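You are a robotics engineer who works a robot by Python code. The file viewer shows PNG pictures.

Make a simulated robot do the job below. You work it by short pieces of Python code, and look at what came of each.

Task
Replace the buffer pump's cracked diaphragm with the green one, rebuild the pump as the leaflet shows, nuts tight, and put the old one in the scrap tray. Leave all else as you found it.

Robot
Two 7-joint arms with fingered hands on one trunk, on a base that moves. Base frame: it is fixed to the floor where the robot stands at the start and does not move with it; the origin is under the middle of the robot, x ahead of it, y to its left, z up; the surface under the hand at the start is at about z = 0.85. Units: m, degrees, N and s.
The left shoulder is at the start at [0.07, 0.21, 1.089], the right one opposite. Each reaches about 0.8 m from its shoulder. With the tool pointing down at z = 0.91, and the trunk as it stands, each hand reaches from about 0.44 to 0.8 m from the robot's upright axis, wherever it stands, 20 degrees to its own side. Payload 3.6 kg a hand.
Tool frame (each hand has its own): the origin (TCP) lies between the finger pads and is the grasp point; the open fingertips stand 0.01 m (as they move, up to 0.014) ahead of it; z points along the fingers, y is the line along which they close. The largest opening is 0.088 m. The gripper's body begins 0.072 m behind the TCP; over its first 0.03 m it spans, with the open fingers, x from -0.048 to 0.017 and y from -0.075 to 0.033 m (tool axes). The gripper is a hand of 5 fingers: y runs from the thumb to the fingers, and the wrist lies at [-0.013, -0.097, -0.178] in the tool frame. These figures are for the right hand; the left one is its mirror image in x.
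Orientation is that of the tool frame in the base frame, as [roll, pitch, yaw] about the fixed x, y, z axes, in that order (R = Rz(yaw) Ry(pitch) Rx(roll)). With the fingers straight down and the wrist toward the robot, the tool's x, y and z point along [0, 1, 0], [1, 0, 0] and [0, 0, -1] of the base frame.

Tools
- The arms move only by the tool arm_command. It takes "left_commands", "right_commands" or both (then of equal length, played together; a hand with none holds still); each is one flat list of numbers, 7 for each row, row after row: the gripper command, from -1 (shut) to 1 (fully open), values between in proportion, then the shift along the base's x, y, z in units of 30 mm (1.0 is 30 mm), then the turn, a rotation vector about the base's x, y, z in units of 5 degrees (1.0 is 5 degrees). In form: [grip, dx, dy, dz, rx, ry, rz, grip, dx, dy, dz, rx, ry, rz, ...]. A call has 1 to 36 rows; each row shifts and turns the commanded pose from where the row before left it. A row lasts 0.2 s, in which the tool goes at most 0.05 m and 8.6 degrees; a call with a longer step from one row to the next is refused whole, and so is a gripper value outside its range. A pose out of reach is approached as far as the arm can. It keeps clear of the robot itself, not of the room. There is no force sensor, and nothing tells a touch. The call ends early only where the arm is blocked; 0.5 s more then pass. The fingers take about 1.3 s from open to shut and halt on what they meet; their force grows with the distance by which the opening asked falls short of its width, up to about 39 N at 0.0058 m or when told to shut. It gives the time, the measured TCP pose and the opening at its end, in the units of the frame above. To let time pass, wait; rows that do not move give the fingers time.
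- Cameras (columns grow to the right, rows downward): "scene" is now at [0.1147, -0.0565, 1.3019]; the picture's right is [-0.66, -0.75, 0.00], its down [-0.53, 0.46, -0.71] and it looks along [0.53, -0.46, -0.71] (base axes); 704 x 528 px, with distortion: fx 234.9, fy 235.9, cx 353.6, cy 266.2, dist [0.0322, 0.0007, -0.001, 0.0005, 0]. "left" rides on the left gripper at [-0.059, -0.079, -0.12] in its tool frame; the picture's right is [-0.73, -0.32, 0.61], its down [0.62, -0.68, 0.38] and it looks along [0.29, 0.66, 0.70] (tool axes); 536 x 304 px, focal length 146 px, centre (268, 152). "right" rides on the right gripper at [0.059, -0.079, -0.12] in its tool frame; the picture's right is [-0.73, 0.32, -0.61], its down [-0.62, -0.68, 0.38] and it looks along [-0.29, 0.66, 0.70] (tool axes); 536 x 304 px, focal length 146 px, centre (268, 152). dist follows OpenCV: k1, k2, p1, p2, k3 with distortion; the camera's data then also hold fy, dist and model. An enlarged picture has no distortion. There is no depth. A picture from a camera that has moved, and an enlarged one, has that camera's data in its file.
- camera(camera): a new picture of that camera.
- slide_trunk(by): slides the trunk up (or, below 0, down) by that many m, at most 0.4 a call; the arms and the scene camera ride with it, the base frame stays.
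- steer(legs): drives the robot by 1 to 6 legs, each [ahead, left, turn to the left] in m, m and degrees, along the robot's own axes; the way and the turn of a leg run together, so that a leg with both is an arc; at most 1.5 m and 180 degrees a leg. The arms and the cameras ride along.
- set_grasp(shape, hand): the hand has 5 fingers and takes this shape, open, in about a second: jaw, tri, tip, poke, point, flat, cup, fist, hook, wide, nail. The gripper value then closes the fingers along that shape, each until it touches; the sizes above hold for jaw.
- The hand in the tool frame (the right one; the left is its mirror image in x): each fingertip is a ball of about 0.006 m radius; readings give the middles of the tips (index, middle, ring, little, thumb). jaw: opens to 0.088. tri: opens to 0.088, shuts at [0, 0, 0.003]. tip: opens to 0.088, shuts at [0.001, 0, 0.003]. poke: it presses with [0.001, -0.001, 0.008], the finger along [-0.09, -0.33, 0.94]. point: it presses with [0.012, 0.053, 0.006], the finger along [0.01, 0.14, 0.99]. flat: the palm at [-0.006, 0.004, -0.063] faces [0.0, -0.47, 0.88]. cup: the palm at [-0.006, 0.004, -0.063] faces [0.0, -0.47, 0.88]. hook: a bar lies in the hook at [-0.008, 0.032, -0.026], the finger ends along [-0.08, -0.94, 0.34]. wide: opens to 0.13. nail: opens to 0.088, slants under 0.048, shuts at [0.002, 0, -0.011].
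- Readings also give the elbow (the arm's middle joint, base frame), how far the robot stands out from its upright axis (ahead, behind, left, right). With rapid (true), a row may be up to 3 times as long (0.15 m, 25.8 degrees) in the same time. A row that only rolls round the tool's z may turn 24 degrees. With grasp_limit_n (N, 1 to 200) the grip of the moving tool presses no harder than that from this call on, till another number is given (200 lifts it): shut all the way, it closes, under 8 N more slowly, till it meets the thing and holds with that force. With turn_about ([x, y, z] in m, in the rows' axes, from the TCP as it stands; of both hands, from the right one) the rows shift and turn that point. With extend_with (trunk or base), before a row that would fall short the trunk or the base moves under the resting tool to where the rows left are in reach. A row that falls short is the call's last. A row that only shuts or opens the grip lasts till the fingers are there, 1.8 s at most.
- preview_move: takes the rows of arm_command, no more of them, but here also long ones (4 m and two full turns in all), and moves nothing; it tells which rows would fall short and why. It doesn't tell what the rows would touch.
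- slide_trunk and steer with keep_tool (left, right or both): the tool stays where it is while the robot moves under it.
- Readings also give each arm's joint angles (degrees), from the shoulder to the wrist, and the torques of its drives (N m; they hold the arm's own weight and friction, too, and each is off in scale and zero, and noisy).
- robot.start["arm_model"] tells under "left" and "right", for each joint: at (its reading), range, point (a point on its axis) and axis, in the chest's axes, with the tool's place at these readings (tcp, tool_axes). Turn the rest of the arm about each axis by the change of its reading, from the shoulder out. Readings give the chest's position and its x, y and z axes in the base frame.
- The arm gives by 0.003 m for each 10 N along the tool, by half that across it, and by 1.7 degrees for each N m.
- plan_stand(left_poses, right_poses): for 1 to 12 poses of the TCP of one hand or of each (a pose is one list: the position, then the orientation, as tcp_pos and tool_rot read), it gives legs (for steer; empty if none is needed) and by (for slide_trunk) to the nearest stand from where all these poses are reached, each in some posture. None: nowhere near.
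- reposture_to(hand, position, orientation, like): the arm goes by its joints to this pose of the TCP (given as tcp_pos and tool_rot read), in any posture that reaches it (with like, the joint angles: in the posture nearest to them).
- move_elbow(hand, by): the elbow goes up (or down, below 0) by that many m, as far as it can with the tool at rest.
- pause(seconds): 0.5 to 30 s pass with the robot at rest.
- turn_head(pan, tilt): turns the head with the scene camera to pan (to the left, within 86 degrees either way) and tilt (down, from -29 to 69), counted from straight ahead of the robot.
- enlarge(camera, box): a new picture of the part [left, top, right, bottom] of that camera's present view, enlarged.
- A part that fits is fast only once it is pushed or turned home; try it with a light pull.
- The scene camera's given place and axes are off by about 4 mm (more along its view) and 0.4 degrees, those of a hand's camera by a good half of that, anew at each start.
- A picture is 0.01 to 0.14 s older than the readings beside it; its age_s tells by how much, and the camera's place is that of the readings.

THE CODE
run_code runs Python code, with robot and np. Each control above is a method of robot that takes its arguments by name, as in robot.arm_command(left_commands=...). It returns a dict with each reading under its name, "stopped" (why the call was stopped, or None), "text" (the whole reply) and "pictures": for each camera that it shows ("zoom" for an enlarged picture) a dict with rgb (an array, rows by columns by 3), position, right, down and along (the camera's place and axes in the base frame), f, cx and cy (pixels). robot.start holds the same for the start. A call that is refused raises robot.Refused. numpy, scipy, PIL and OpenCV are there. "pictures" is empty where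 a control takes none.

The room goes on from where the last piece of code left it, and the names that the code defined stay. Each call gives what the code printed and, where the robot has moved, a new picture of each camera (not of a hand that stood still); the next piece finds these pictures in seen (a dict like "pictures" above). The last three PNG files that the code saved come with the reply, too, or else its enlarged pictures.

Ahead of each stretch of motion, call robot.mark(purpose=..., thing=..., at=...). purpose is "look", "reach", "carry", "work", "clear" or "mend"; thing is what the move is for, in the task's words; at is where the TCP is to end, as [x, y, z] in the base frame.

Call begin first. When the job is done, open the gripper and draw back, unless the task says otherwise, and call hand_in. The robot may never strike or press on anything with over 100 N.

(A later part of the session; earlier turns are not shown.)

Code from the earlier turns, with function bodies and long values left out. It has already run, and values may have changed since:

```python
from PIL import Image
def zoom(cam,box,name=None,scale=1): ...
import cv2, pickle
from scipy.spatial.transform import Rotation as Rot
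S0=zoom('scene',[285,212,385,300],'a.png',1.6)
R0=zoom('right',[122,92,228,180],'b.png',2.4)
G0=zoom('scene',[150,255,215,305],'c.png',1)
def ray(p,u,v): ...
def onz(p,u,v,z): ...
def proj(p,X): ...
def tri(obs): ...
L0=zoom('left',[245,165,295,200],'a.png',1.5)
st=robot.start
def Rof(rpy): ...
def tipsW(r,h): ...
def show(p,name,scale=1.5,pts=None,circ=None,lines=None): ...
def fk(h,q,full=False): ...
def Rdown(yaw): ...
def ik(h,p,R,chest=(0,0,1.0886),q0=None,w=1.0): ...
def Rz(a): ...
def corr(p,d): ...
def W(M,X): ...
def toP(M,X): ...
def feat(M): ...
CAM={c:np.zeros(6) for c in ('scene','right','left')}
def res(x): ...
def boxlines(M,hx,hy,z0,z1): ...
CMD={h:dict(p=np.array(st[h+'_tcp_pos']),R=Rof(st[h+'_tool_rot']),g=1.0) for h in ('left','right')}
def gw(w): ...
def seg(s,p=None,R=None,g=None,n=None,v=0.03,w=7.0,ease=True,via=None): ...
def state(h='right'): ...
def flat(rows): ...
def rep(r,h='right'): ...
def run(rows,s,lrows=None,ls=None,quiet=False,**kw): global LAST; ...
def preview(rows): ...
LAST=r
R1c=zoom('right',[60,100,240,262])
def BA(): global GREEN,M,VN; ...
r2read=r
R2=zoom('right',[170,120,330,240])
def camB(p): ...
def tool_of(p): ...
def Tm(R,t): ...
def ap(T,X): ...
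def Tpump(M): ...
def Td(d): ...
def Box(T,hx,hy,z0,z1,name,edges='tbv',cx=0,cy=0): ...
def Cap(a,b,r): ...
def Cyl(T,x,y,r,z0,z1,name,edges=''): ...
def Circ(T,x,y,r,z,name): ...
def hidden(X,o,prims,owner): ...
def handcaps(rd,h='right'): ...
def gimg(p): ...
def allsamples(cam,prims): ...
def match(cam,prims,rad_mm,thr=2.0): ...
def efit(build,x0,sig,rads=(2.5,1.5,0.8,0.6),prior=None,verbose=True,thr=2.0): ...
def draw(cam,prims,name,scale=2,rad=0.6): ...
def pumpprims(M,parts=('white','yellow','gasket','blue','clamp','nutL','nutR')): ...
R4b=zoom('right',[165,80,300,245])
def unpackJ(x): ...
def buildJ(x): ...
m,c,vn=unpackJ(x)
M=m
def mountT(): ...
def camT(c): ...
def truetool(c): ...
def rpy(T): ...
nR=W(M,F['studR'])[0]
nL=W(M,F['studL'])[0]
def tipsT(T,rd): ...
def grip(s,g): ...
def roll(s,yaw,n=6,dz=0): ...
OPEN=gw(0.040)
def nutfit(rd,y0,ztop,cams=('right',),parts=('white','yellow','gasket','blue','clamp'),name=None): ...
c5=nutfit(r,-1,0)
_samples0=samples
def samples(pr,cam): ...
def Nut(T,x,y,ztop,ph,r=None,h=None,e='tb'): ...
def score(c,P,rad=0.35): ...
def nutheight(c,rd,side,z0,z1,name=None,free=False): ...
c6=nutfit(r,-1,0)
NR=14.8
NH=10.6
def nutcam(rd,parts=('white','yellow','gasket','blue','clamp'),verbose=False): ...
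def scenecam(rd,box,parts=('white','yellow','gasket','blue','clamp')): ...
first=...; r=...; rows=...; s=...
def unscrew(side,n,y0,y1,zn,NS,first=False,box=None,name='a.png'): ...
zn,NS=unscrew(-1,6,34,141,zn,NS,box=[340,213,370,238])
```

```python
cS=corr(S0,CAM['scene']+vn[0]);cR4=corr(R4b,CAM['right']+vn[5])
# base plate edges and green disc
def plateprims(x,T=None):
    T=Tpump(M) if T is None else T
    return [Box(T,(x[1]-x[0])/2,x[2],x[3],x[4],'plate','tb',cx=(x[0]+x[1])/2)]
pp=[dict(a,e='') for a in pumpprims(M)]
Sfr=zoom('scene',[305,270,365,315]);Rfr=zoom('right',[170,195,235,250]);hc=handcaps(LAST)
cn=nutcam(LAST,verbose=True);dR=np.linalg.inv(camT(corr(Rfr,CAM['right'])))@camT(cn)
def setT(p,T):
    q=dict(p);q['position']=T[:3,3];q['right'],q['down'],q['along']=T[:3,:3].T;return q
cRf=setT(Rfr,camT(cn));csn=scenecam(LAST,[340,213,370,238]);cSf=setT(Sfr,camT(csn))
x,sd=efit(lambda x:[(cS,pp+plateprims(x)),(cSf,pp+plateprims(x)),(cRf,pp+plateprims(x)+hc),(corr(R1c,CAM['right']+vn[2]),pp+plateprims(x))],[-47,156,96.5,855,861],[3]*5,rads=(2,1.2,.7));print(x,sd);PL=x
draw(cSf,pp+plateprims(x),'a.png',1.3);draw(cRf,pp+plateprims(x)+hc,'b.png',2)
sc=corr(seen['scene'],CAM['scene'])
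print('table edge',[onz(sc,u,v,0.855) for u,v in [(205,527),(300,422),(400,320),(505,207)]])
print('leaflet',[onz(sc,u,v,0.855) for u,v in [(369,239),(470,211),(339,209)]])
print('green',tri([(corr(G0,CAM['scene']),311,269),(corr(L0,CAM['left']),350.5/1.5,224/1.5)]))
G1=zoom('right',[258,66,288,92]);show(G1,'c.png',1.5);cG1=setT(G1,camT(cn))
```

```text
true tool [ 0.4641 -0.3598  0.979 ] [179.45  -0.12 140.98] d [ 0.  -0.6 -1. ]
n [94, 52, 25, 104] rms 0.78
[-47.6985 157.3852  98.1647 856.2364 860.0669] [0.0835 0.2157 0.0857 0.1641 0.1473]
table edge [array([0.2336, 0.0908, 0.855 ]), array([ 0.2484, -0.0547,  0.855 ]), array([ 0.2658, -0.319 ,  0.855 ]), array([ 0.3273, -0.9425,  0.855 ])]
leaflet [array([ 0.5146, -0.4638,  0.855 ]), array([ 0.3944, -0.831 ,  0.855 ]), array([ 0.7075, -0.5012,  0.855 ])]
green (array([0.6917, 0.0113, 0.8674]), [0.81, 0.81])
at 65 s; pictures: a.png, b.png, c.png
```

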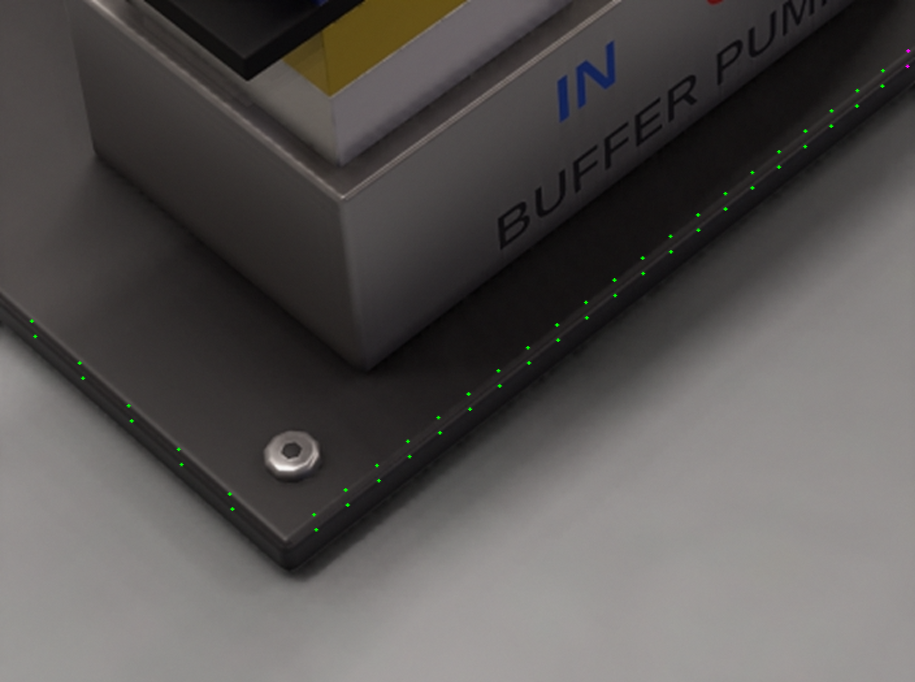

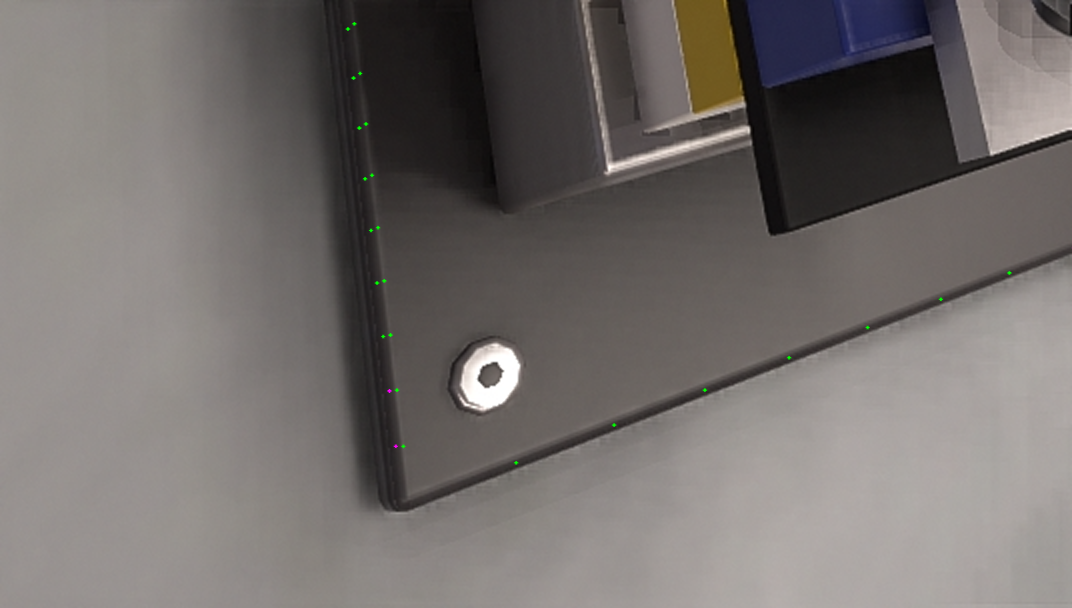

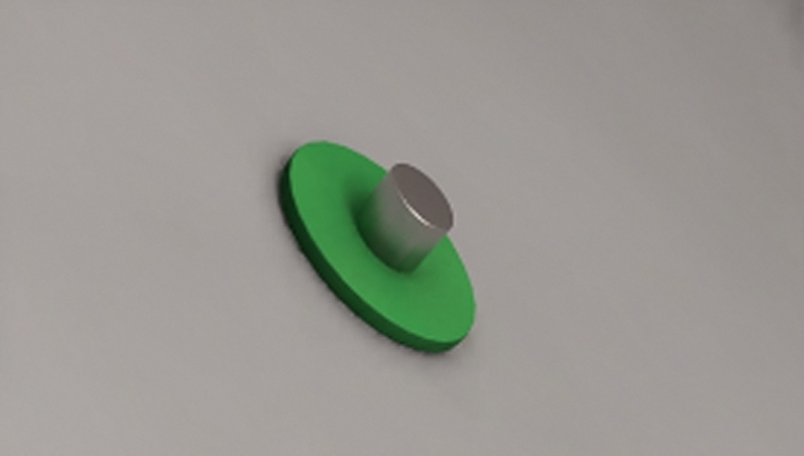

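```python
print(tri([(corr(G0,CAM['scene']+vn[0]),311,269),(corr(L0,CAM['left']),350.5/1.5,224/1.5),(cG1,422/1.5,197/1.5)]))
print(tri([(cSf,292/1.3,571/1.3),(corr(R1c,CAM['right']+vn[2]),291/2.5,734/2.5),(corr(R0,CAM['right']+vn[1]),130/2.4,444/2.4)]))
qn=np.array(LAST['right_joint angles'])
for nm,p,yaw in [('nutR',[.425,-.46,.866],141),('nutL',[.38,-.44,.866],150),('nutL',[.385,-.25,.866],150),('nutL',[.44,-.16,.866],150),('front',[.35,-.32,.866],95),('frontUp',[.35,-.32,1.0],95),('A',[.575,-.10,.866],95),('Aup',[.575,-.10,1.0],95),('B',[.47,-.10,.866],95),('Bup',[.47,-.10,1.0],95),('pumpUp',[.46,-.31,1.0],95),('green',[.69,.011,.866],95),('green',[.69,.011,.866],115),('tray',[.77,-.37,.89],90)]:
    q,e,mg=ik('right',p,Rdown(yaw),(0.003,-0.004,1.089),np.array([40,70,-50,100,70,-50,30.]));print(nm,p,q.round(0),round(e,1),round(mg))
for p,yaw in [([.35,-.32,.866],95),([.47,-.10,.866],95),([.575,-.10,.866],95),([.69,.011,.866],110),([.77,-.37,.89],90)]:
    s=state();rows=seg(s,[.46,-.308,1.0],Rdown(95),n=2)+seg(s,[p[0],p[1],0.95],Rdown(yaw),n=4)+seg(s,p,n=2);print(p,robot.preview_move(right_commands=flat(rows))['text'].split('right fingertips')[0])
```

```text
(array([0.6911, 0.0112, 0.868 ]), [0.61, 0.85, 0.46])
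(array([ 0.4024, -0.2136,  0.8536]), [0.27, 0.81, 0.7])
nutR [0.425, -0.46, 0.866] [ 37.  94. -48.  94. 125. -57. -63.] 0.0 24
nutL [0.38, -0.44, 0.866] [ 48. 100. -63. 102. 130. -58. -71.] 0.0 23
nutL [0.385, -0.25, 0.866] [ 51.  86. -59. 129.  96. -50. -22.] 0.0 15
nutL [0.44, -0.16, 0.866] [ 77.  65. -84. 123.  84. -51.  -3.] 0.0 21
front [0.35, -0.32, 0.866] [ 126.  108. -132.  144.   57.  -64.   38.] 8.6 0
frontUp [0.35, -0.32, 1.0] [ 41. 118. -29. 144.  91. -52.  41.] 0.0 0
A [0.575, -0.1, 0.866] [  95.   36. -105.  102.   55.  -63.   74.] 0.0 18
Aup [0.575, -0.1, 1.0] [ 118.   34. -111.  100.   78.  -63.   66.] 0.0 18
B [0.47, -0.1, 0.866] [ 105.   40. -116.  127.   50.  -68.   94.] 0.0 13
Bup [0.47, -0.1, 1.0] [ 129.   40. -116.  125.   77.  -66.   83.] 0.0 15
pumpUp [0.46, -0.31, 1.0] [111.  81. -95. 125.  78. -73.  41.] 0.0 8
green [0.69, 0.011, 0.866] [ 85.   4. -90.  52.  59. -61.  51.] 0.0 20
green [0.69, 0.011, 0.866] [ 80.   7. -79.  51.  64. -56.  22.] 0.0 25
tray [0.77, -0.37, 0.89] [ 83.  19. -44.  11.  54. -52. -14.] 19.4 9
[0.35, -0.32, 0.866] right hand would fall short: row 6, 7, 8 (row 6: joint 4 at its end (1 is at the shoulder); short by 0.019 m and 0.0 degrees; the last pose is in reach with the trunk moved by 0.05 m; with extend_with the robot looks for a place from which the rows are in reach)

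[0.47, -0.1, 0.866] every row is in reach

[0.575, -0.1, 0.866] right hand would fall short: row 7, 8 (row 7: joint 1, 2 at its end (1 is at the shoulder); short by 0.021 m and 0.0 degrees; another posture of the arm reaches the last pose; with extend_with the robot looks for a place from which the rows are in reach)

[0.69, 0.011, 0.866] right hand would fall short: row 5, 6, 7, 8 (row 5: joint 1, 2 at its end (1 is at the shoulder); short by 0.065 m and 3.0 degrees; another posture of the arm reaches the last pose; with extend_with the robot looks for a place from which the rows are in reach)

[0.77, -0.37, 0.89] right hand would fall short: row 6, 7, 8 (row 6: joint 1, 2 at its end (1 is at the shoulder); short by 0.06 m and 0.0 degrees; no clear posture reaches the last pose from here; it does with the base 0.1 m ahead and 0.0 to the left; with extend_with the robot looks for a place from which the rows are in reach)
at 65 s; pictures: scene
```

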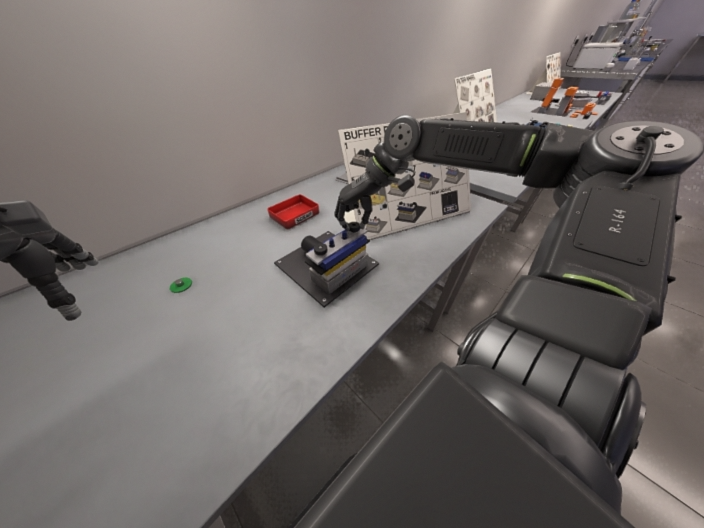

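```python
ZT=0.853
SPR=np.array([0.425,-0.462])
s=state();p0=s['p'].copy()
rows=seg(s,p0+[0,0,0.022],n=4)
rows+=seg(s,[*SPR,0.874],via=[p0+[0,0,0.035],[*SPR,1.03],[*SPR,0.98]],v=0.024)
preview(rows)
robot.mark(purpose='carry',thing='right nut',at=[float(SPR[0]),float(SPR[1]),0.866])
r=run(rows,s);print(r['right_fingertips'])
N1=zoom('right',[235,155,295,200]);show(N1,'a.png',2)
uv=proj(corr(seen['scene'],CAM['scene']),s['p'])[0];N2=zoom('scene',[int(uv[0])-18,int(uv[1])-13,int(uv[0])+18,int(uv[1])+14]);show(N2,'b.png',1.2)
```

```text
every row is in reach
right fingertips at the last pose, as now bent (base frame): [[0.429, -0.445, 0.871], [0.441, -0.455, 0.87], [0.438, -0.48, 0.929], [0.445, -0.486, 0.933], [0.413, -0.476, 0.872]]
t=69.0 right p=[ 0.4275 -0.4624  0.8726] err=[ 2.5 -0.4 -1.4] rot=[179.4, -0.2, 140.6] rerr=[ 0.59 -0.22 -0.4 ] w=0.0201 q=[-21  80  24  94 111 -70 -55] stop=None
[[0.0082, 0.0146, 0.0031], [-0.0081, 0.0163, 0.0035], [-0.0205, -0.0033, -0.0549], [-0.0311, -0.0047, -0.0591], [-0.0004, -0.0175, 0.0018]]
at 69 s; pictures: scene, right, a.png, b.png
```

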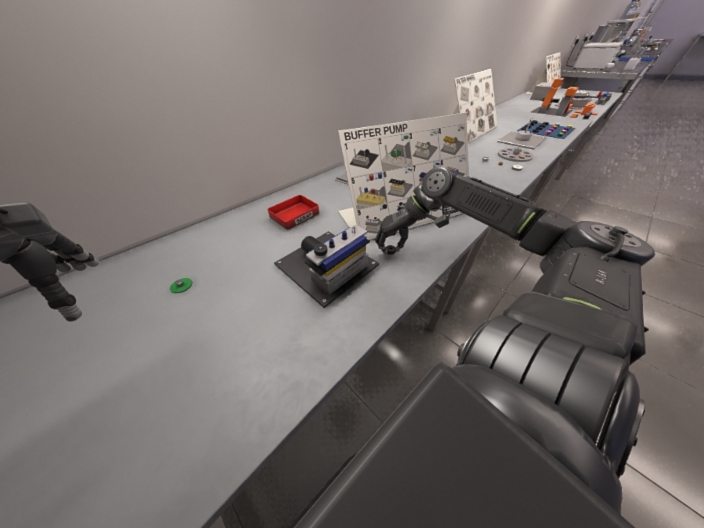

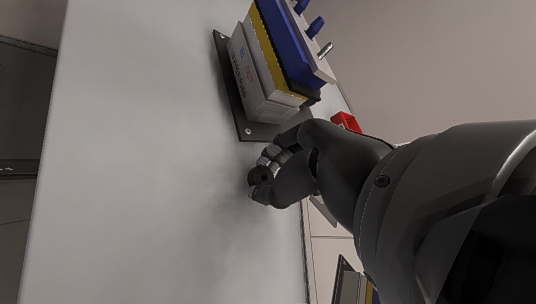

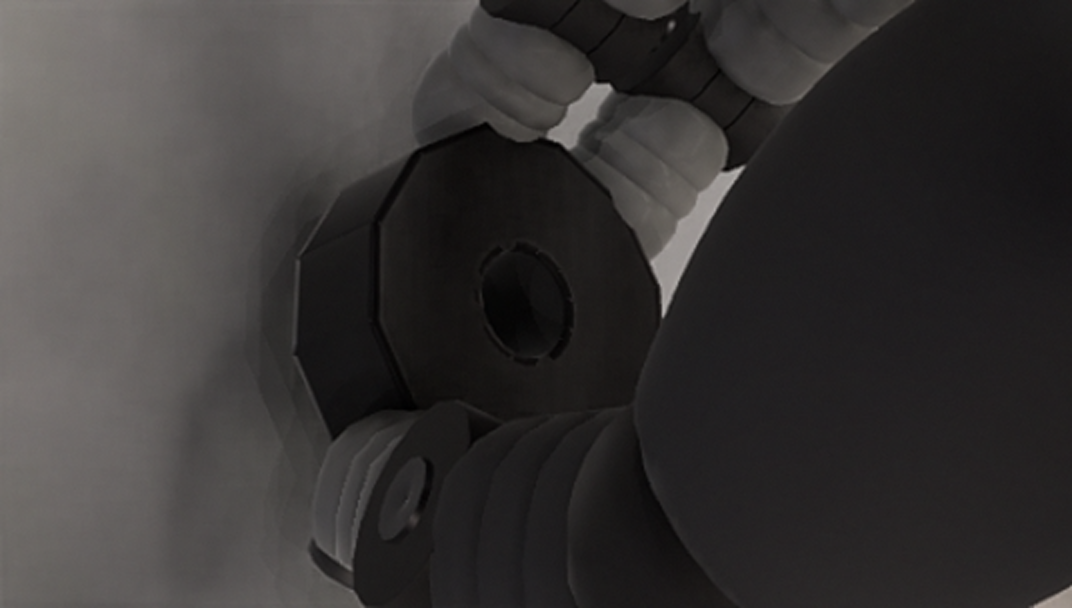

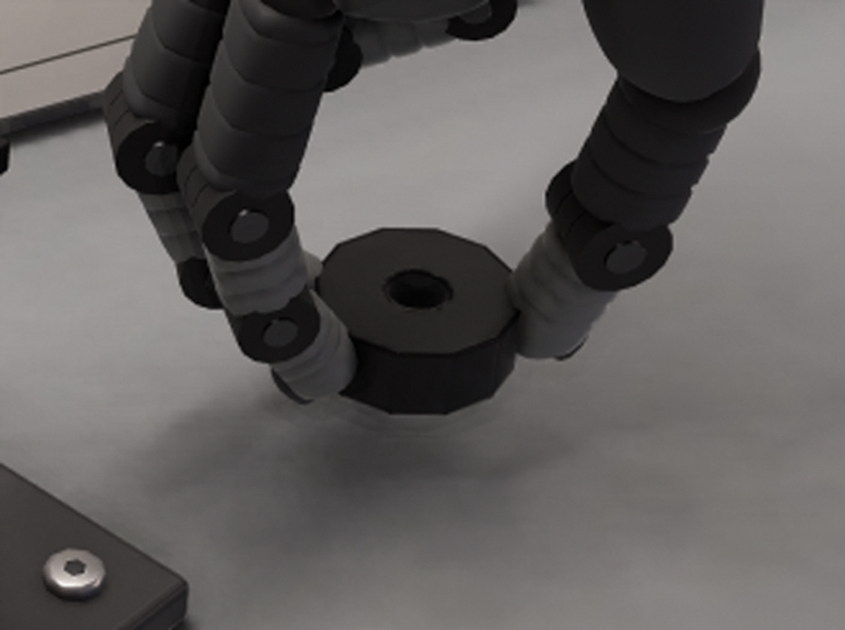

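```python
p=zoom('scene',[340,220,370,242]);show(p,'a.png',1.2)
p=zoom('right',[280,10,350,90]);show(p,'b.png',2)
cs=scenecam(r,[340,213,370,238]);cN2=setT(N2,camT(cs));cN1=corr(N1,CAM['right']);hc=handcaps(r)
def nutT(x): return Tm(Rot.from_rotvec(np.radians([x[3],x[4],0])).as_matrix(),np.array(x[:3])/1000)
def nutpose(cams,rd,guess,ph=None,span=2.0,name=None,extra=[],sigt=3):
    hc=handcaps(rd)+extra;hc=[dict(h,r=h['r']*0.8) if h['k']=='cap' else h for h in hc];best=None
    cands=[]
    for dx in np.arange(-span,span+.1,1):
        for dy in np.arange(-span,span+.1,1):
            for p_ in ([ph] if ph is not None else range(0,30,10)):
                x=[guess[0]+dx,guess[1]+dy,guess[2],0,0,p_];cands.append((sum(score(c,[Nut(nutT(x),0,0,0,x[5])]+hc,0.5) for c in cams),x))
    cands.sort(key=lambda a:-a[0])
    for sc,x in cands[:3]:
        x,sd=efit(lambda x:[(c,[Nut(nutT(x),0,0,0,x[5])]+hc) for c in cams],x,[3,3,3,sigt,sigt,15],rads=(1.5,.8,.4),verbose=False)
        sc=sum(score(c,[Nut(nutT(x),0,0,0,x[5])]+hc,0.25) for c in cams)
        if best is None or sc>best[0]: best=(sc,x,sd)
    print('nutpose',best[0],best[1].round(2),best[2].round(2));x=best[1]
    if name: draw(cams[0],[Nut(nutT(x),0,0,0,x[5])]+hc,name,1.6,0.3)
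    return x
T=truetool(cN1);print(T[:3,3]);x=nutpose([cN1,cN2],r,T[:3,3]*1000+[0,0,2.4],name='c.png')
```

```text
[ 0.4261 -0.4627  0.8729]
nutpose 49 [ 427.43 -463.11  876.12    2.61   -0.02    3.47] [0.11 0.08 0.1  0.38 0.41 1.45]
at 69 s; pictures: a.png, b.png, c.png
```

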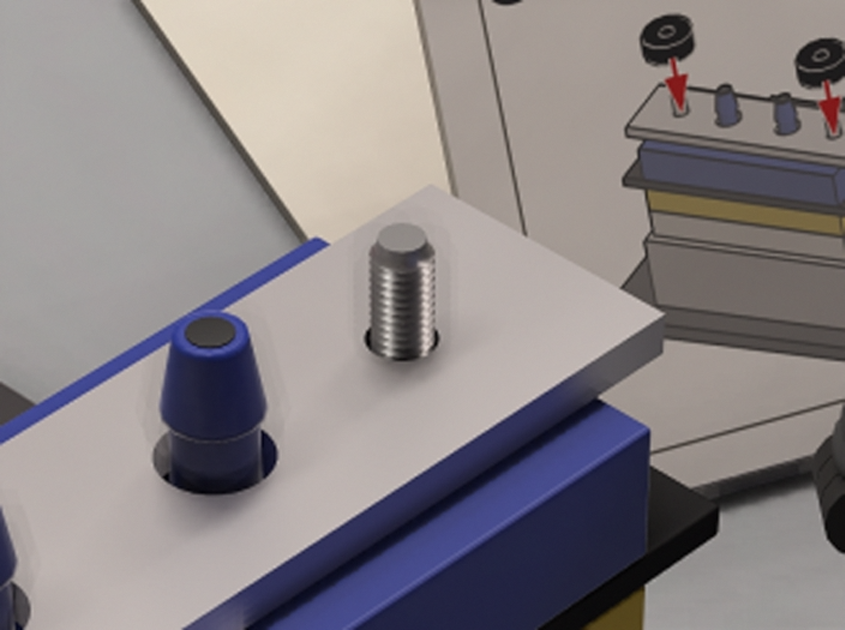

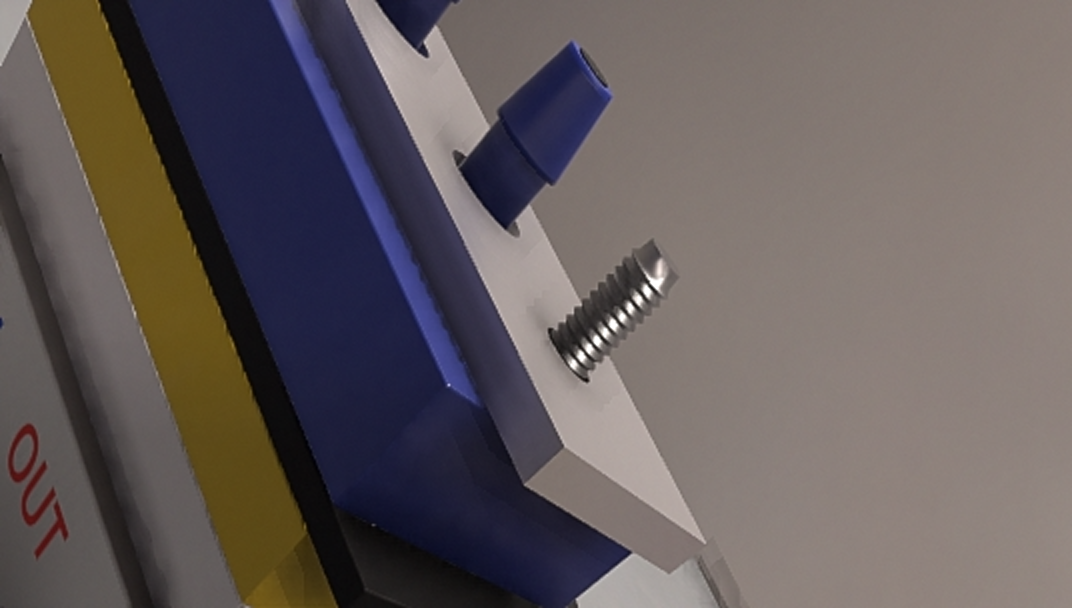

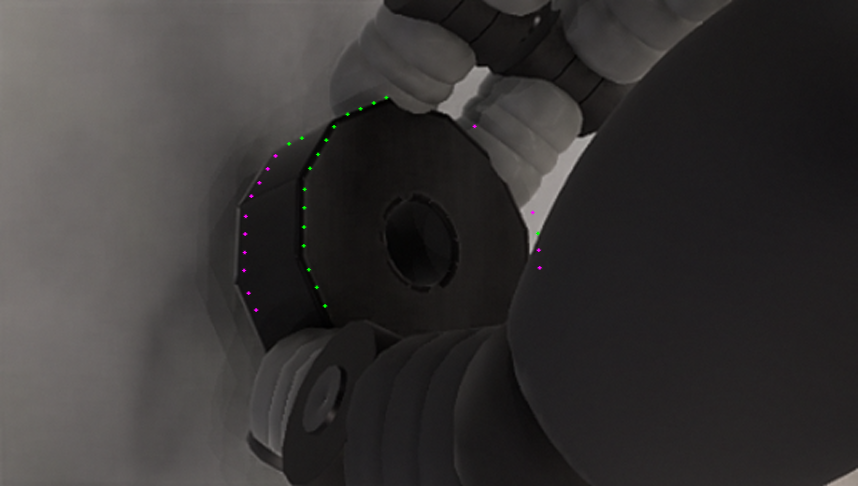

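```python
s=state();rows=seg(s,s['p']+[0,0,-0.0092],n=3)+grip(s,OPEN)
robot.mark(purpose='carry',thing='right nut',at=[float(a) for a in s['p']])
r=run(rows,s);PUT_R=state()
N1=zoom('right',[235,155,295,200]);show(N1,'a.png',1.6)
uv=proj(corr(robot.camera(camera='scene')['pictures']['scene'],CAM['scene']),s['p'])[0];N2=zoom('scene',[int(uv[0])-18,int(uv[1])-13,int(uv[0])+18,int(uv[1])+14]);show(N2,'b.png',1.2)
cs=scenecam(r,[340,213,370,238]);cN2=setT(N2,camT(cs));cN1=corr(N1,CAM['right'])
x=nutpose([cN2],r,[427,-463,866],sigt=0.5,name='c.png')
x=nutpose([cN1],r,[427,-463,866],sigt=0.5)
x=nutpose([cN1,cN2],r,[427,-463,866],sigt=2)
```

```text
t=71.8 right p=[ 0.4246 -0.4629  0.8635] err=[-0.4 -0.9 -1.3] rot=[179.4, -0.1, 140.6] rerr=[ 0.53 -0.3  -0.4 ] w=0.0398 q=[-21  79  23  94 110 -69 -56] stop=None
nutpose 67 [ 426.73 -463.29  866.16    0.24    0.37    1.28] [0.7  0.93 1.01 0.29 0.33 1.1 ]
nutpose 49 [ 424.9  -462.07  865.8    -0.2     0.23   28.45] [0.35 0.15 0.49 0.42 0.39 1.36]
nutpose 79 [ 427.28 -463.92  865.43   -0.06    0.72    1.12] [0.12 0.11 0.13 0.3  0.3  1.08]
at 72 s; pictures: scene, right, a.png, b.png, c.png
```

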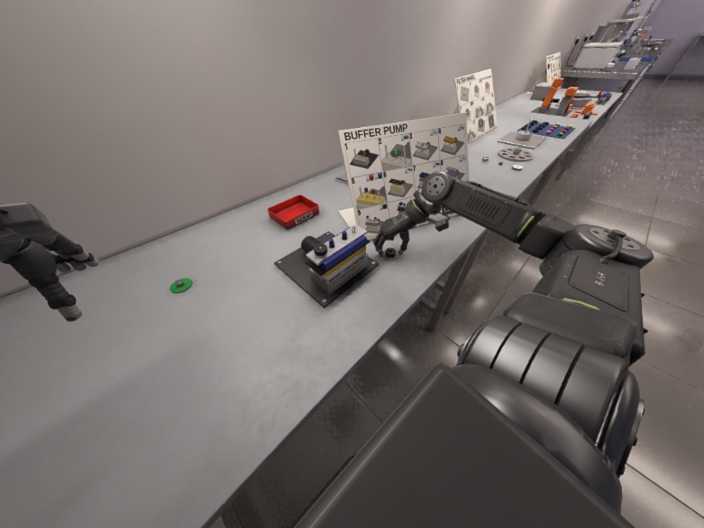

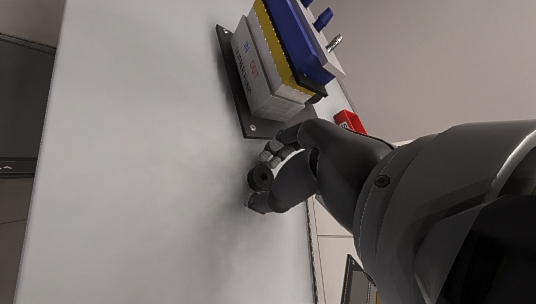

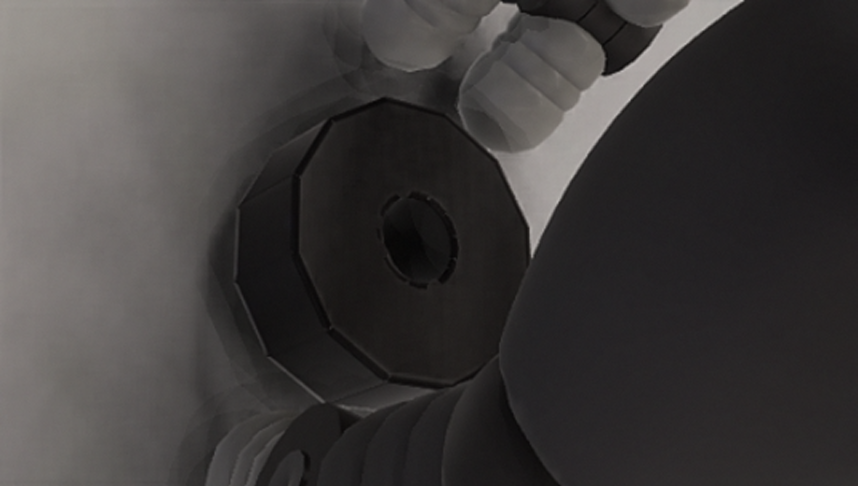

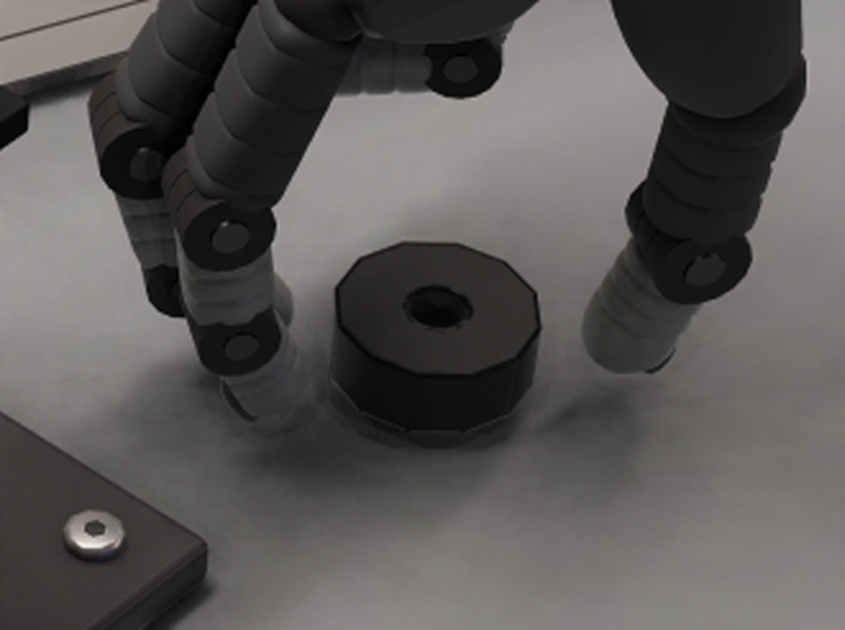

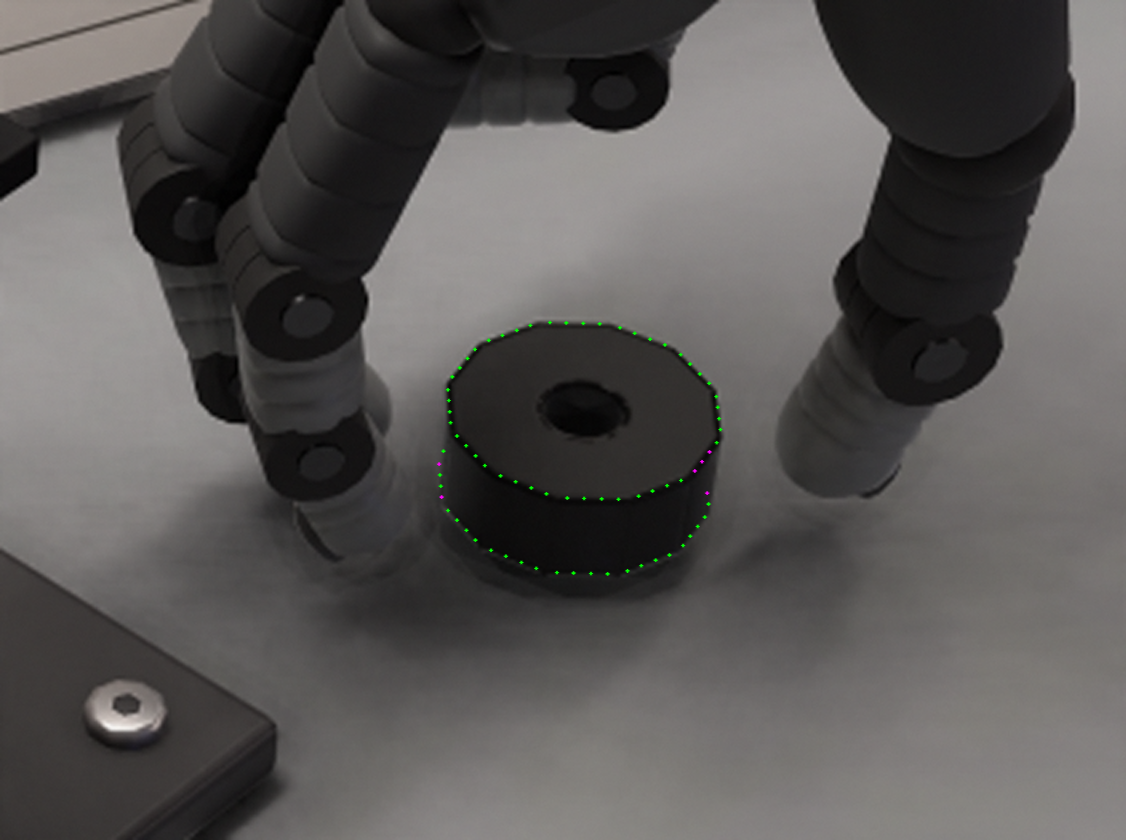

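```python
NUTR_T=np.array([426.3,-463.0,866.0]);ZT=0.8515
s=state();p0=s['p'].copy()
rows=seg(s,[nL[0],nL[1],1.005],Rdown(48),via=[p0+[0,0,0.17],[0.43,-0.43,1.06],[nL[0],nL[1]-0.02,1.06]],v=0.026,w=7)
rows+=seg(s,[nL[0],nL[1],0.9750],n=3)
print(len(rows));preview(rows)
s2=state();rr=seg(s2,[.43,-.44,1.02],n=2)+seg(s2,[nL[0],nL[1],1.0],Rdown(48),n=5)+seg(s2,[nL[0],nL[1],0.975],n=1)+roll(s2,155)+roll(s2,48)+roll(s2,155);preview(rr)
P_=np.cumsum(np.array(rows)[:,1:4]*0.03,0)+p0;print(np.c_[P_,141+np.cumsum(np.array(rows)[:,6]*5)].round(3))
```

```text
21
every row is in reach
right fingertips at the last pose, as now bent (base frame): [[0.48, -0.268, 0.971], [0.47, -0.279, 0.971], [0.437, -0.268, 1.021], [0.429, -0.275, 1.026], [0.435, -0.239, 0.971]]
every row is in reach
right fingertips at the last pose, as now bent (base frame): [[0.459, -0.23, 0.972], [0.473, -0.236, 0.971], [0.471, -0.271, 1.021], [0.48, -0.276, 1.027], [0.444, -0.281, 0.971]]
[[  0.425  -0.462   0.875 138.436]
 [  0.425  -0.462   0.888 134.953]
 [  0.425  -0.461   0.904 130.667]
 [  0.425  -0.46    0.923 125.691]
 [  0.426  -0.457   0.944 120.142]
 [  0.426  -0.453   0.966 114.133]
 [  0.428  -0.445   0.989 107.78 ]
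 [  0.43   -0.432   1.01  101.198]
 [  0.433  -0.414   1.027  94.5  ]
 [  0.436  -0.392   1.038  87.802]
 [  0.44   -0.368   1.043  81.22 ]
 [  0.444  -0.344   1.044  74.867]
 [  0.447  -0.321   1.042  68.858]
 [  0.45   -0.301   1.038  63.309]
 [  0.453  -0.284   1.031  58.333]
 [  0.454  -0.27    1.023  54.047]
 [  0.455  -0.261   1.014  50.564]
 [  0.455  -0.256   1.005  48.   ]
 [  0.455  -0.256   0.996  48.   ]
 [  0.455  -0.256   0.984  48.   ]
 [  0.455  -0.256   0.975  48.   ]]
at 72 s; pictures: scene
```

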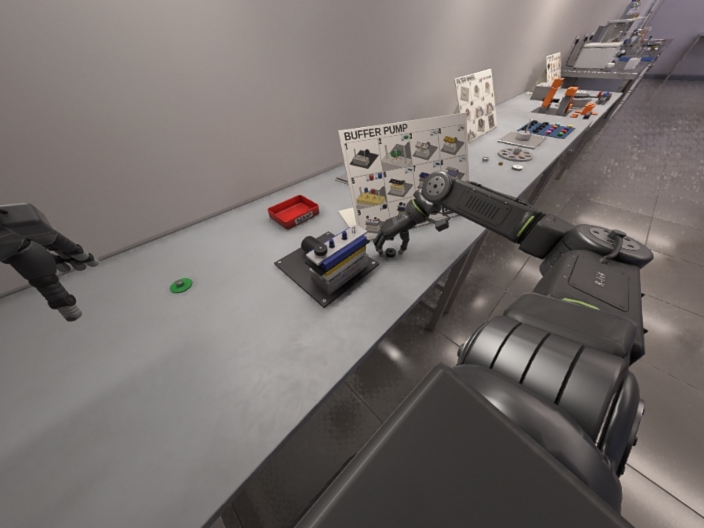

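```python
s=state();p0=s['p'].copy()
rows=seg(s,[nL[0],nL[1],1.0],Rdown(48),via=[p0+[0,0,0.14],[0.43,-0.44,1.03],[nL[0],nL[1]-0.02,1.035]],v=0.026,w=7)
rows+=seg(s,[nL[0],nL[1],0.9752],n=3)
robot.mark(purpose='reach',thing='left nut',at=[float(a) for a in s['p']])
r=run(rows,s)
c=nutcam(r,verbose=True);x=nutheight(c,r,1,975,979,'a.png')
```

```text
t=77.0 right p=[ 0.4532 -0.2571  0.9755] err=[-2.3 -0.9  0.3] rot=[-180.0, 0.1, 47.6] rerr=[-0.07  0.07 -0.4 ] w=0.0398 q=[-29 139  32 129  81 -72 116] stop=None
true tool [ 0.4541 -0.2575  0.9754] [-179.96    0.15   47.62] d [-1.3 -1.3  0.2]
nut 53 [977.01   0.44   0.02  -0.    14.8   10.6 ]
at 77 s; pictures: scene, right, a.png
```

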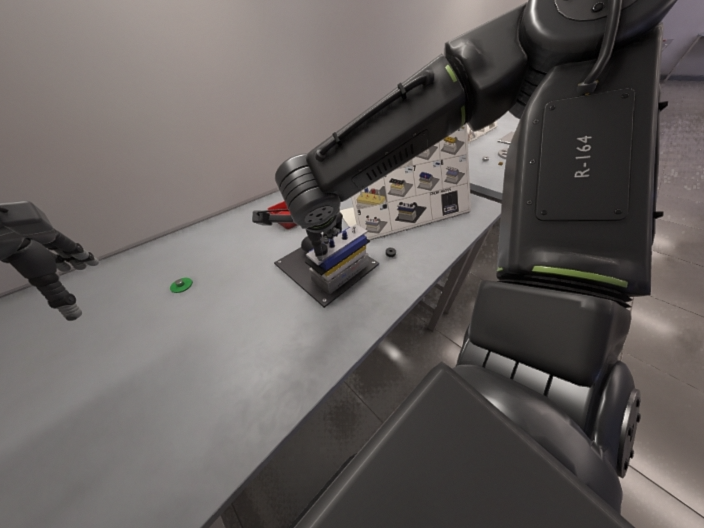

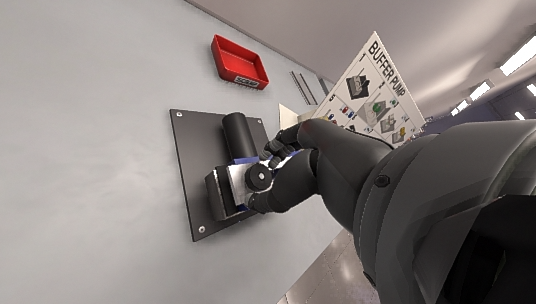

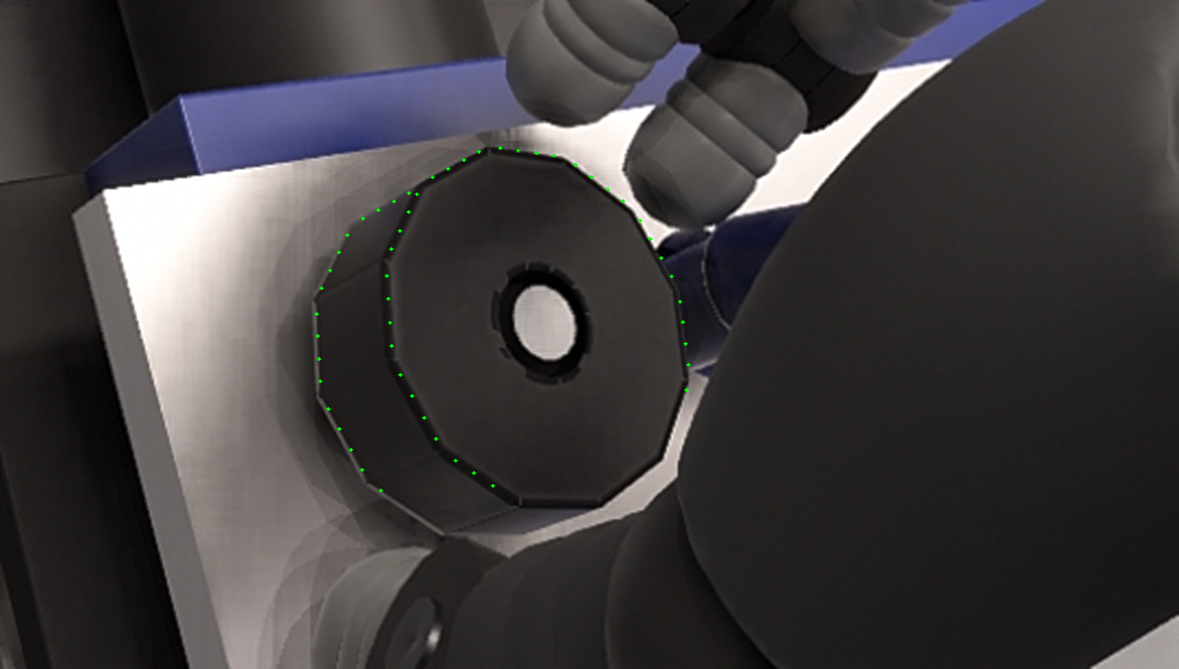

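```python
robot.mark(purpose='work',thing='left nut',at=[float(nL[0]),float(nL[1]),0.976])
s=state();rows=seg(s,s['p']+[0.0007,0.0008,0],n=1)+grip(s,-1)+roll(s,155,n=7,dz=0.0005)
r=run(rows,s,grasp_limit_n=26);print(r['right_joint torques'])
c=scenecam(r,[305,232,340,259]);x=nutheight(c,r,1,976,979);show(c,'a.png',1.1)
c=nutcam(r,verbose=True);x=nutheight(c,r,1,976,979)
```

```text
t=79.9 right p=[ 0.457  -0.2571  0.9749] err=[ 0.8 -1.7 -0.8] rot=[179.5, -0.1, 154.7] rerr=[ 0.5  -0.12 -0.3 ] w=0.0146 q=[-37 112  39 112 129 -52 -40] stop=None
[7.72, 10.71, 5.66, -2.7, 0.48, 0.31, 0.0]
nut 34 [977.12   0.29  -0.01  -0.02  14.8   10.6 ]
true tool [ 0.4563 -0.2572  0.9746] [179.44  -0.09 154.72] d [ 0.2 -1.8 -1.1]
nut 23 [977.1   -0.61  -0.04   0.07  14.8   10.6 ]
at 80 s; pictures: scene, right, a.png
```

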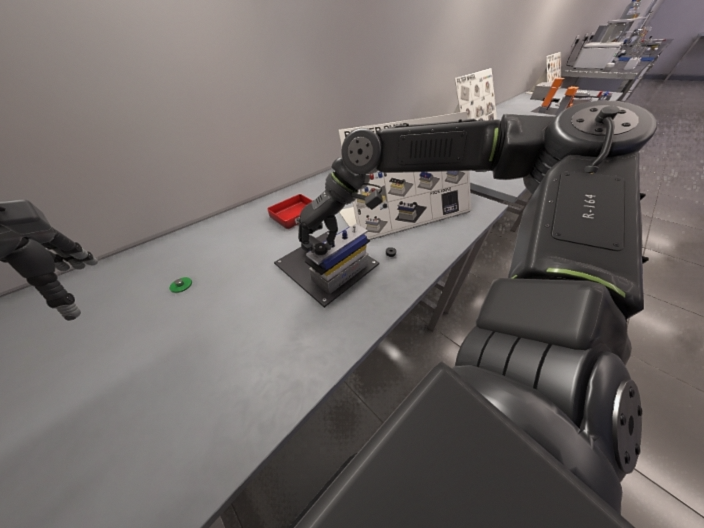

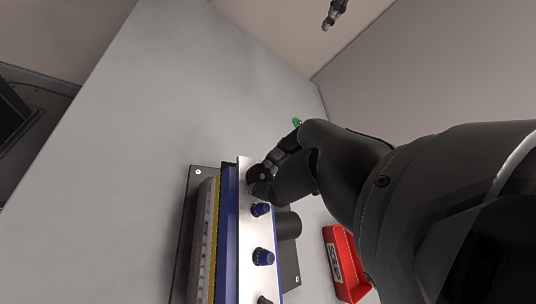

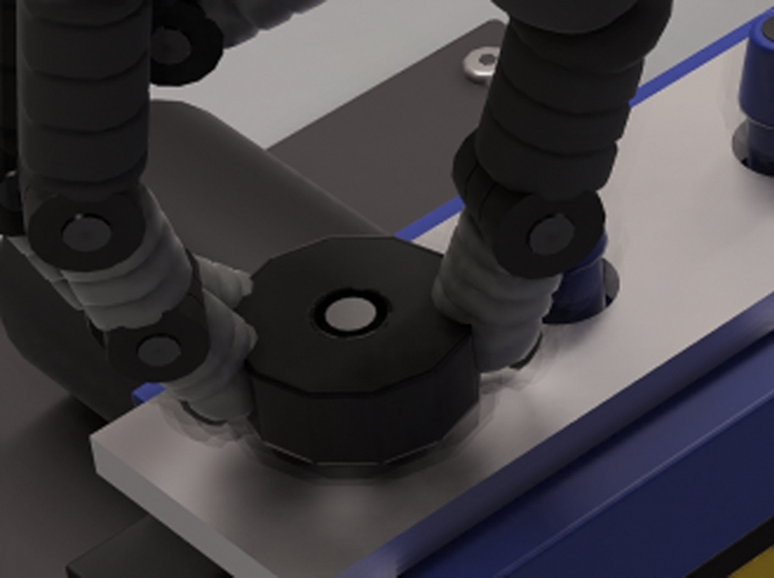

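```python
x=nutheight(cS,st,1,976,979);x=nutheight(cS,st,-1,976,979)
print(r['right_fingertips'])
p=zoom('right',[235,155,295,200]);show(p,'a.png',1.8)
cc=scenecam(r,[285,212,385,300]);x=nutheight(cc,r,1,976,979)
def crop(c,X,half,sc):
    uv=proj(c,X)[0];k=half*c['f']/((X-c['position'])@c['along'])
    Mx=np.array([[2*k/sc,0,uv[0]-k-.5],[0,2*k/sc,uv[1]-k-.5]]);return cv2.warpAffine(np.ascontiguousarray(c['rgb']),Mx,(sc,sc),flags=cv2.INTER_CUBIC|cv2.WARP_INVERSE_MAP)
def gam(a,g=0.6): return (255*(a/255.)**g).astype(np.uint8)
Image.fromarray(gam(np.hstack([crop(cS,nL,0.022,500),crop(cc,nL,0.022,500)]))).save('b.png')
```

```text
nut 71 [976.99   5.59  -0.01  -0.01  14.8   10.6 ]
nut 75 [976.85  -0.12   0.01   0.01  14.8   10.6 ]
[[0.0018, 0.0143, 0.0035], [-0.0082, 0.0123, 0.004], [-0.021, -0.0039, -0.0549], [-0.0298, -0.0049, -0.0591], [0.002, -0.0148, 0.0016]]
nut 34 [977.19  -0.29  -0.01  -0.02  14.8   10.6 ]
at 80 s; pictures: a.png, b.png
```

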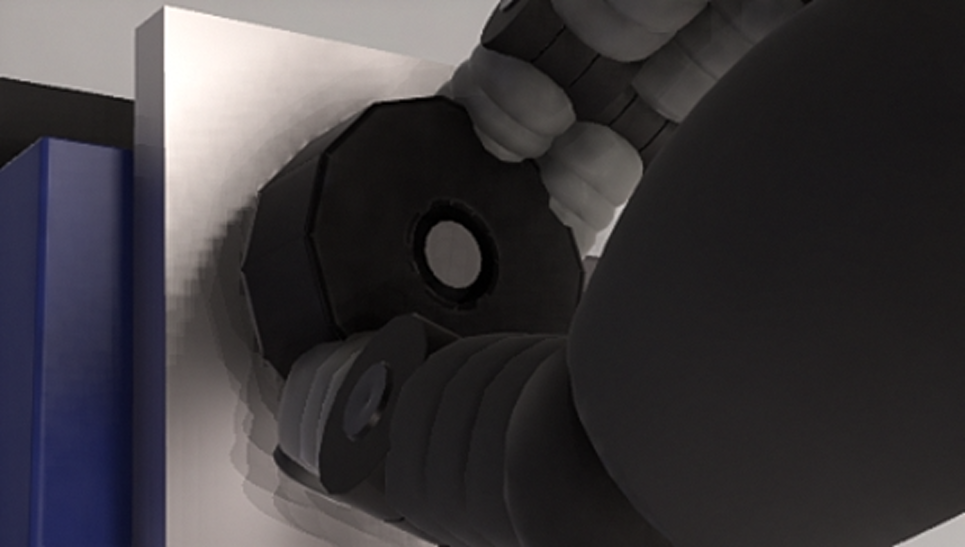

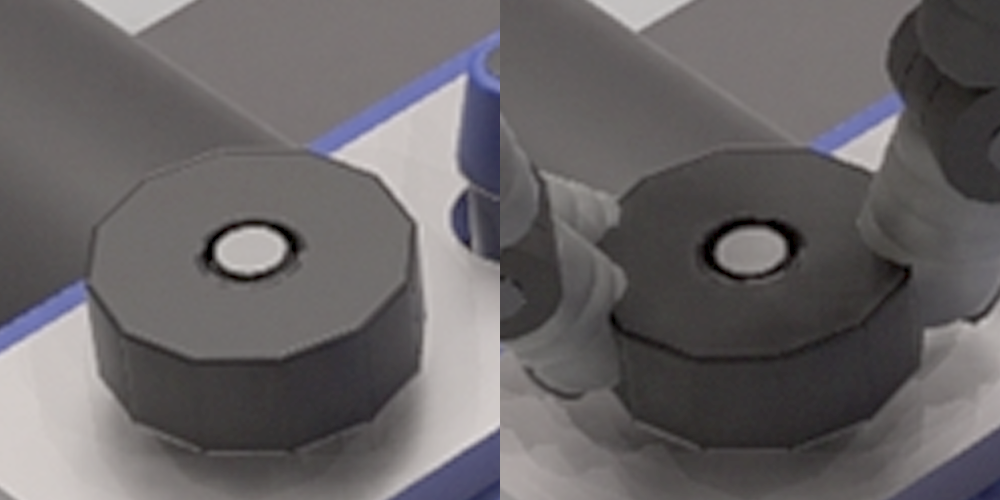

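```python
s=state();rows=grip(s,OPEN)+roll(s,48,dz=0.0003)+grip(s,-1)+roll(s,155,n=7,dz=0.0005)
r=run(rows,s,grasp_limit_n=26);print(r['right_joint torques'],r['right_fingertips'])
c=scenecam(r,[305,232,340,259]);x=nutheight(c,r,1,976,979);show(c,'a.png',1.1)
c=nutcam(r,verbose=True);x=nutheight(c,r,1,976,979)
```

```text
t=85.6 right p=[ 0.4566 -0.255   0.9751] err=[ 0.4  0.4 -1.4] rot=[179.5, 0.1, 154.5] rerr=[ 0.41 -0.3  -0.5 ] w=0.0171 q=[-36 112  38 112 129 -51 -39] stop=None
[6.82, 10.49, 4.72, -3.43, -0.14, 0.36, -0.18] [[0.0102, 0.014, 0.0031], [-0.0046, 0.0162, 0.0036], [-0.021, -0.0039, -0.0549], [-0.0308, -0.0035, -0.0602], [0.0004, -0.0179, 0.0018]]
nut 31 [977.38  22.74   0.01   0.    14.8   10.6 ]
true tool [ 0.456  -0.2567  0.9758] [179.57   0.12 154.45] d [-0.2 -1.3 -0.7]
nut 22 [977.48  20.9   -0.04   0.06  14.8   10.6 ]
at 86 s; pictures: scene, a.png
```

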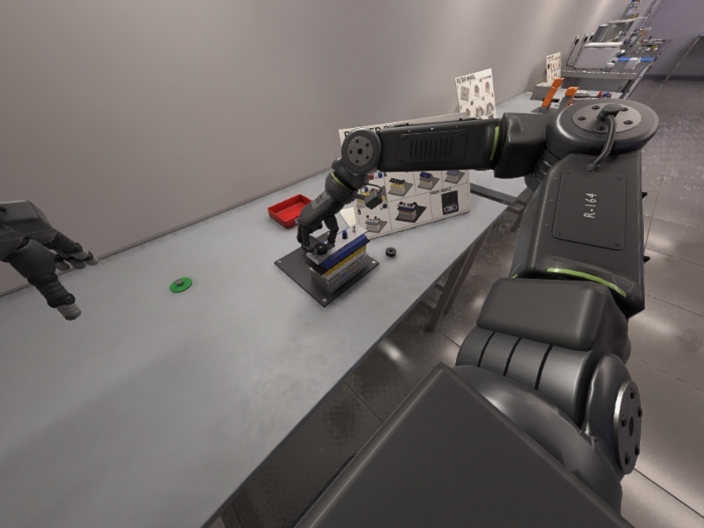

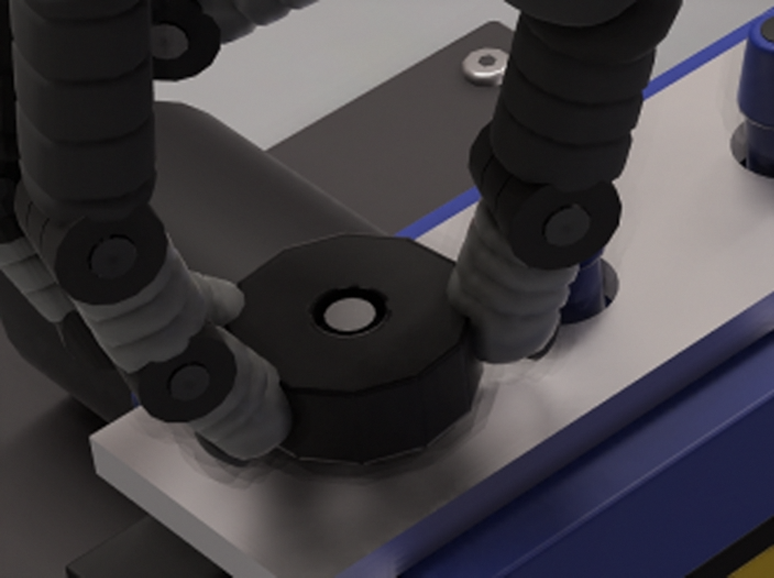

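```python
zn=977.4;NS=2
for k in range(3):
    s=state();rows=[]
    for i in range(2):
        rows+=grip(s,OPEN)+roll(s,48,dz=(zn-1.6)/1000-s['p'][2])+grip(s,-1)+roll(s,155,dz=0.0004);zn+=0.35;NS+=1
    r=run(rows,s,grasp_limit_n=14,quiet=True)
    c=scenecam(r,[305,232,340,259]);zn=nutheight(c,r,1,zn-0.8,zn+1.5)[0]
zn,NS=unscrew(1,5,48,155,zn,NS,box=[305,230,340,257])
```

```text
nut 35 [978.16  16.38   0.    -0.01  14.8   10.6 ]
nut 33 [978.78   9.31  -0.    -0.02  14.8   10.6 ]
nut 32 [979.47  35.01  -0.01  -0.01  14.8   10.6 ]
nut 35 [979.96  20.03   0.01  -0.    14.8   10.6 ]
9 0.49 [0.4561, -0.2563, 0.9793] 0.0197 121.4
nut 30 [980.24  32.73  -0.01  -0.02  14.8   10.6 ]
10 0.27 [0.4543, -0.2546, 0.9794] 0.0197 126.9
nut 34 [981.93  17.41   0.03   0.04  14.8   10.6 ]
11 1.69 [0.4547, -0.2553, 0.9801] 0.0209 132.4
at 132 s; pictures: scene, right, a.png
```

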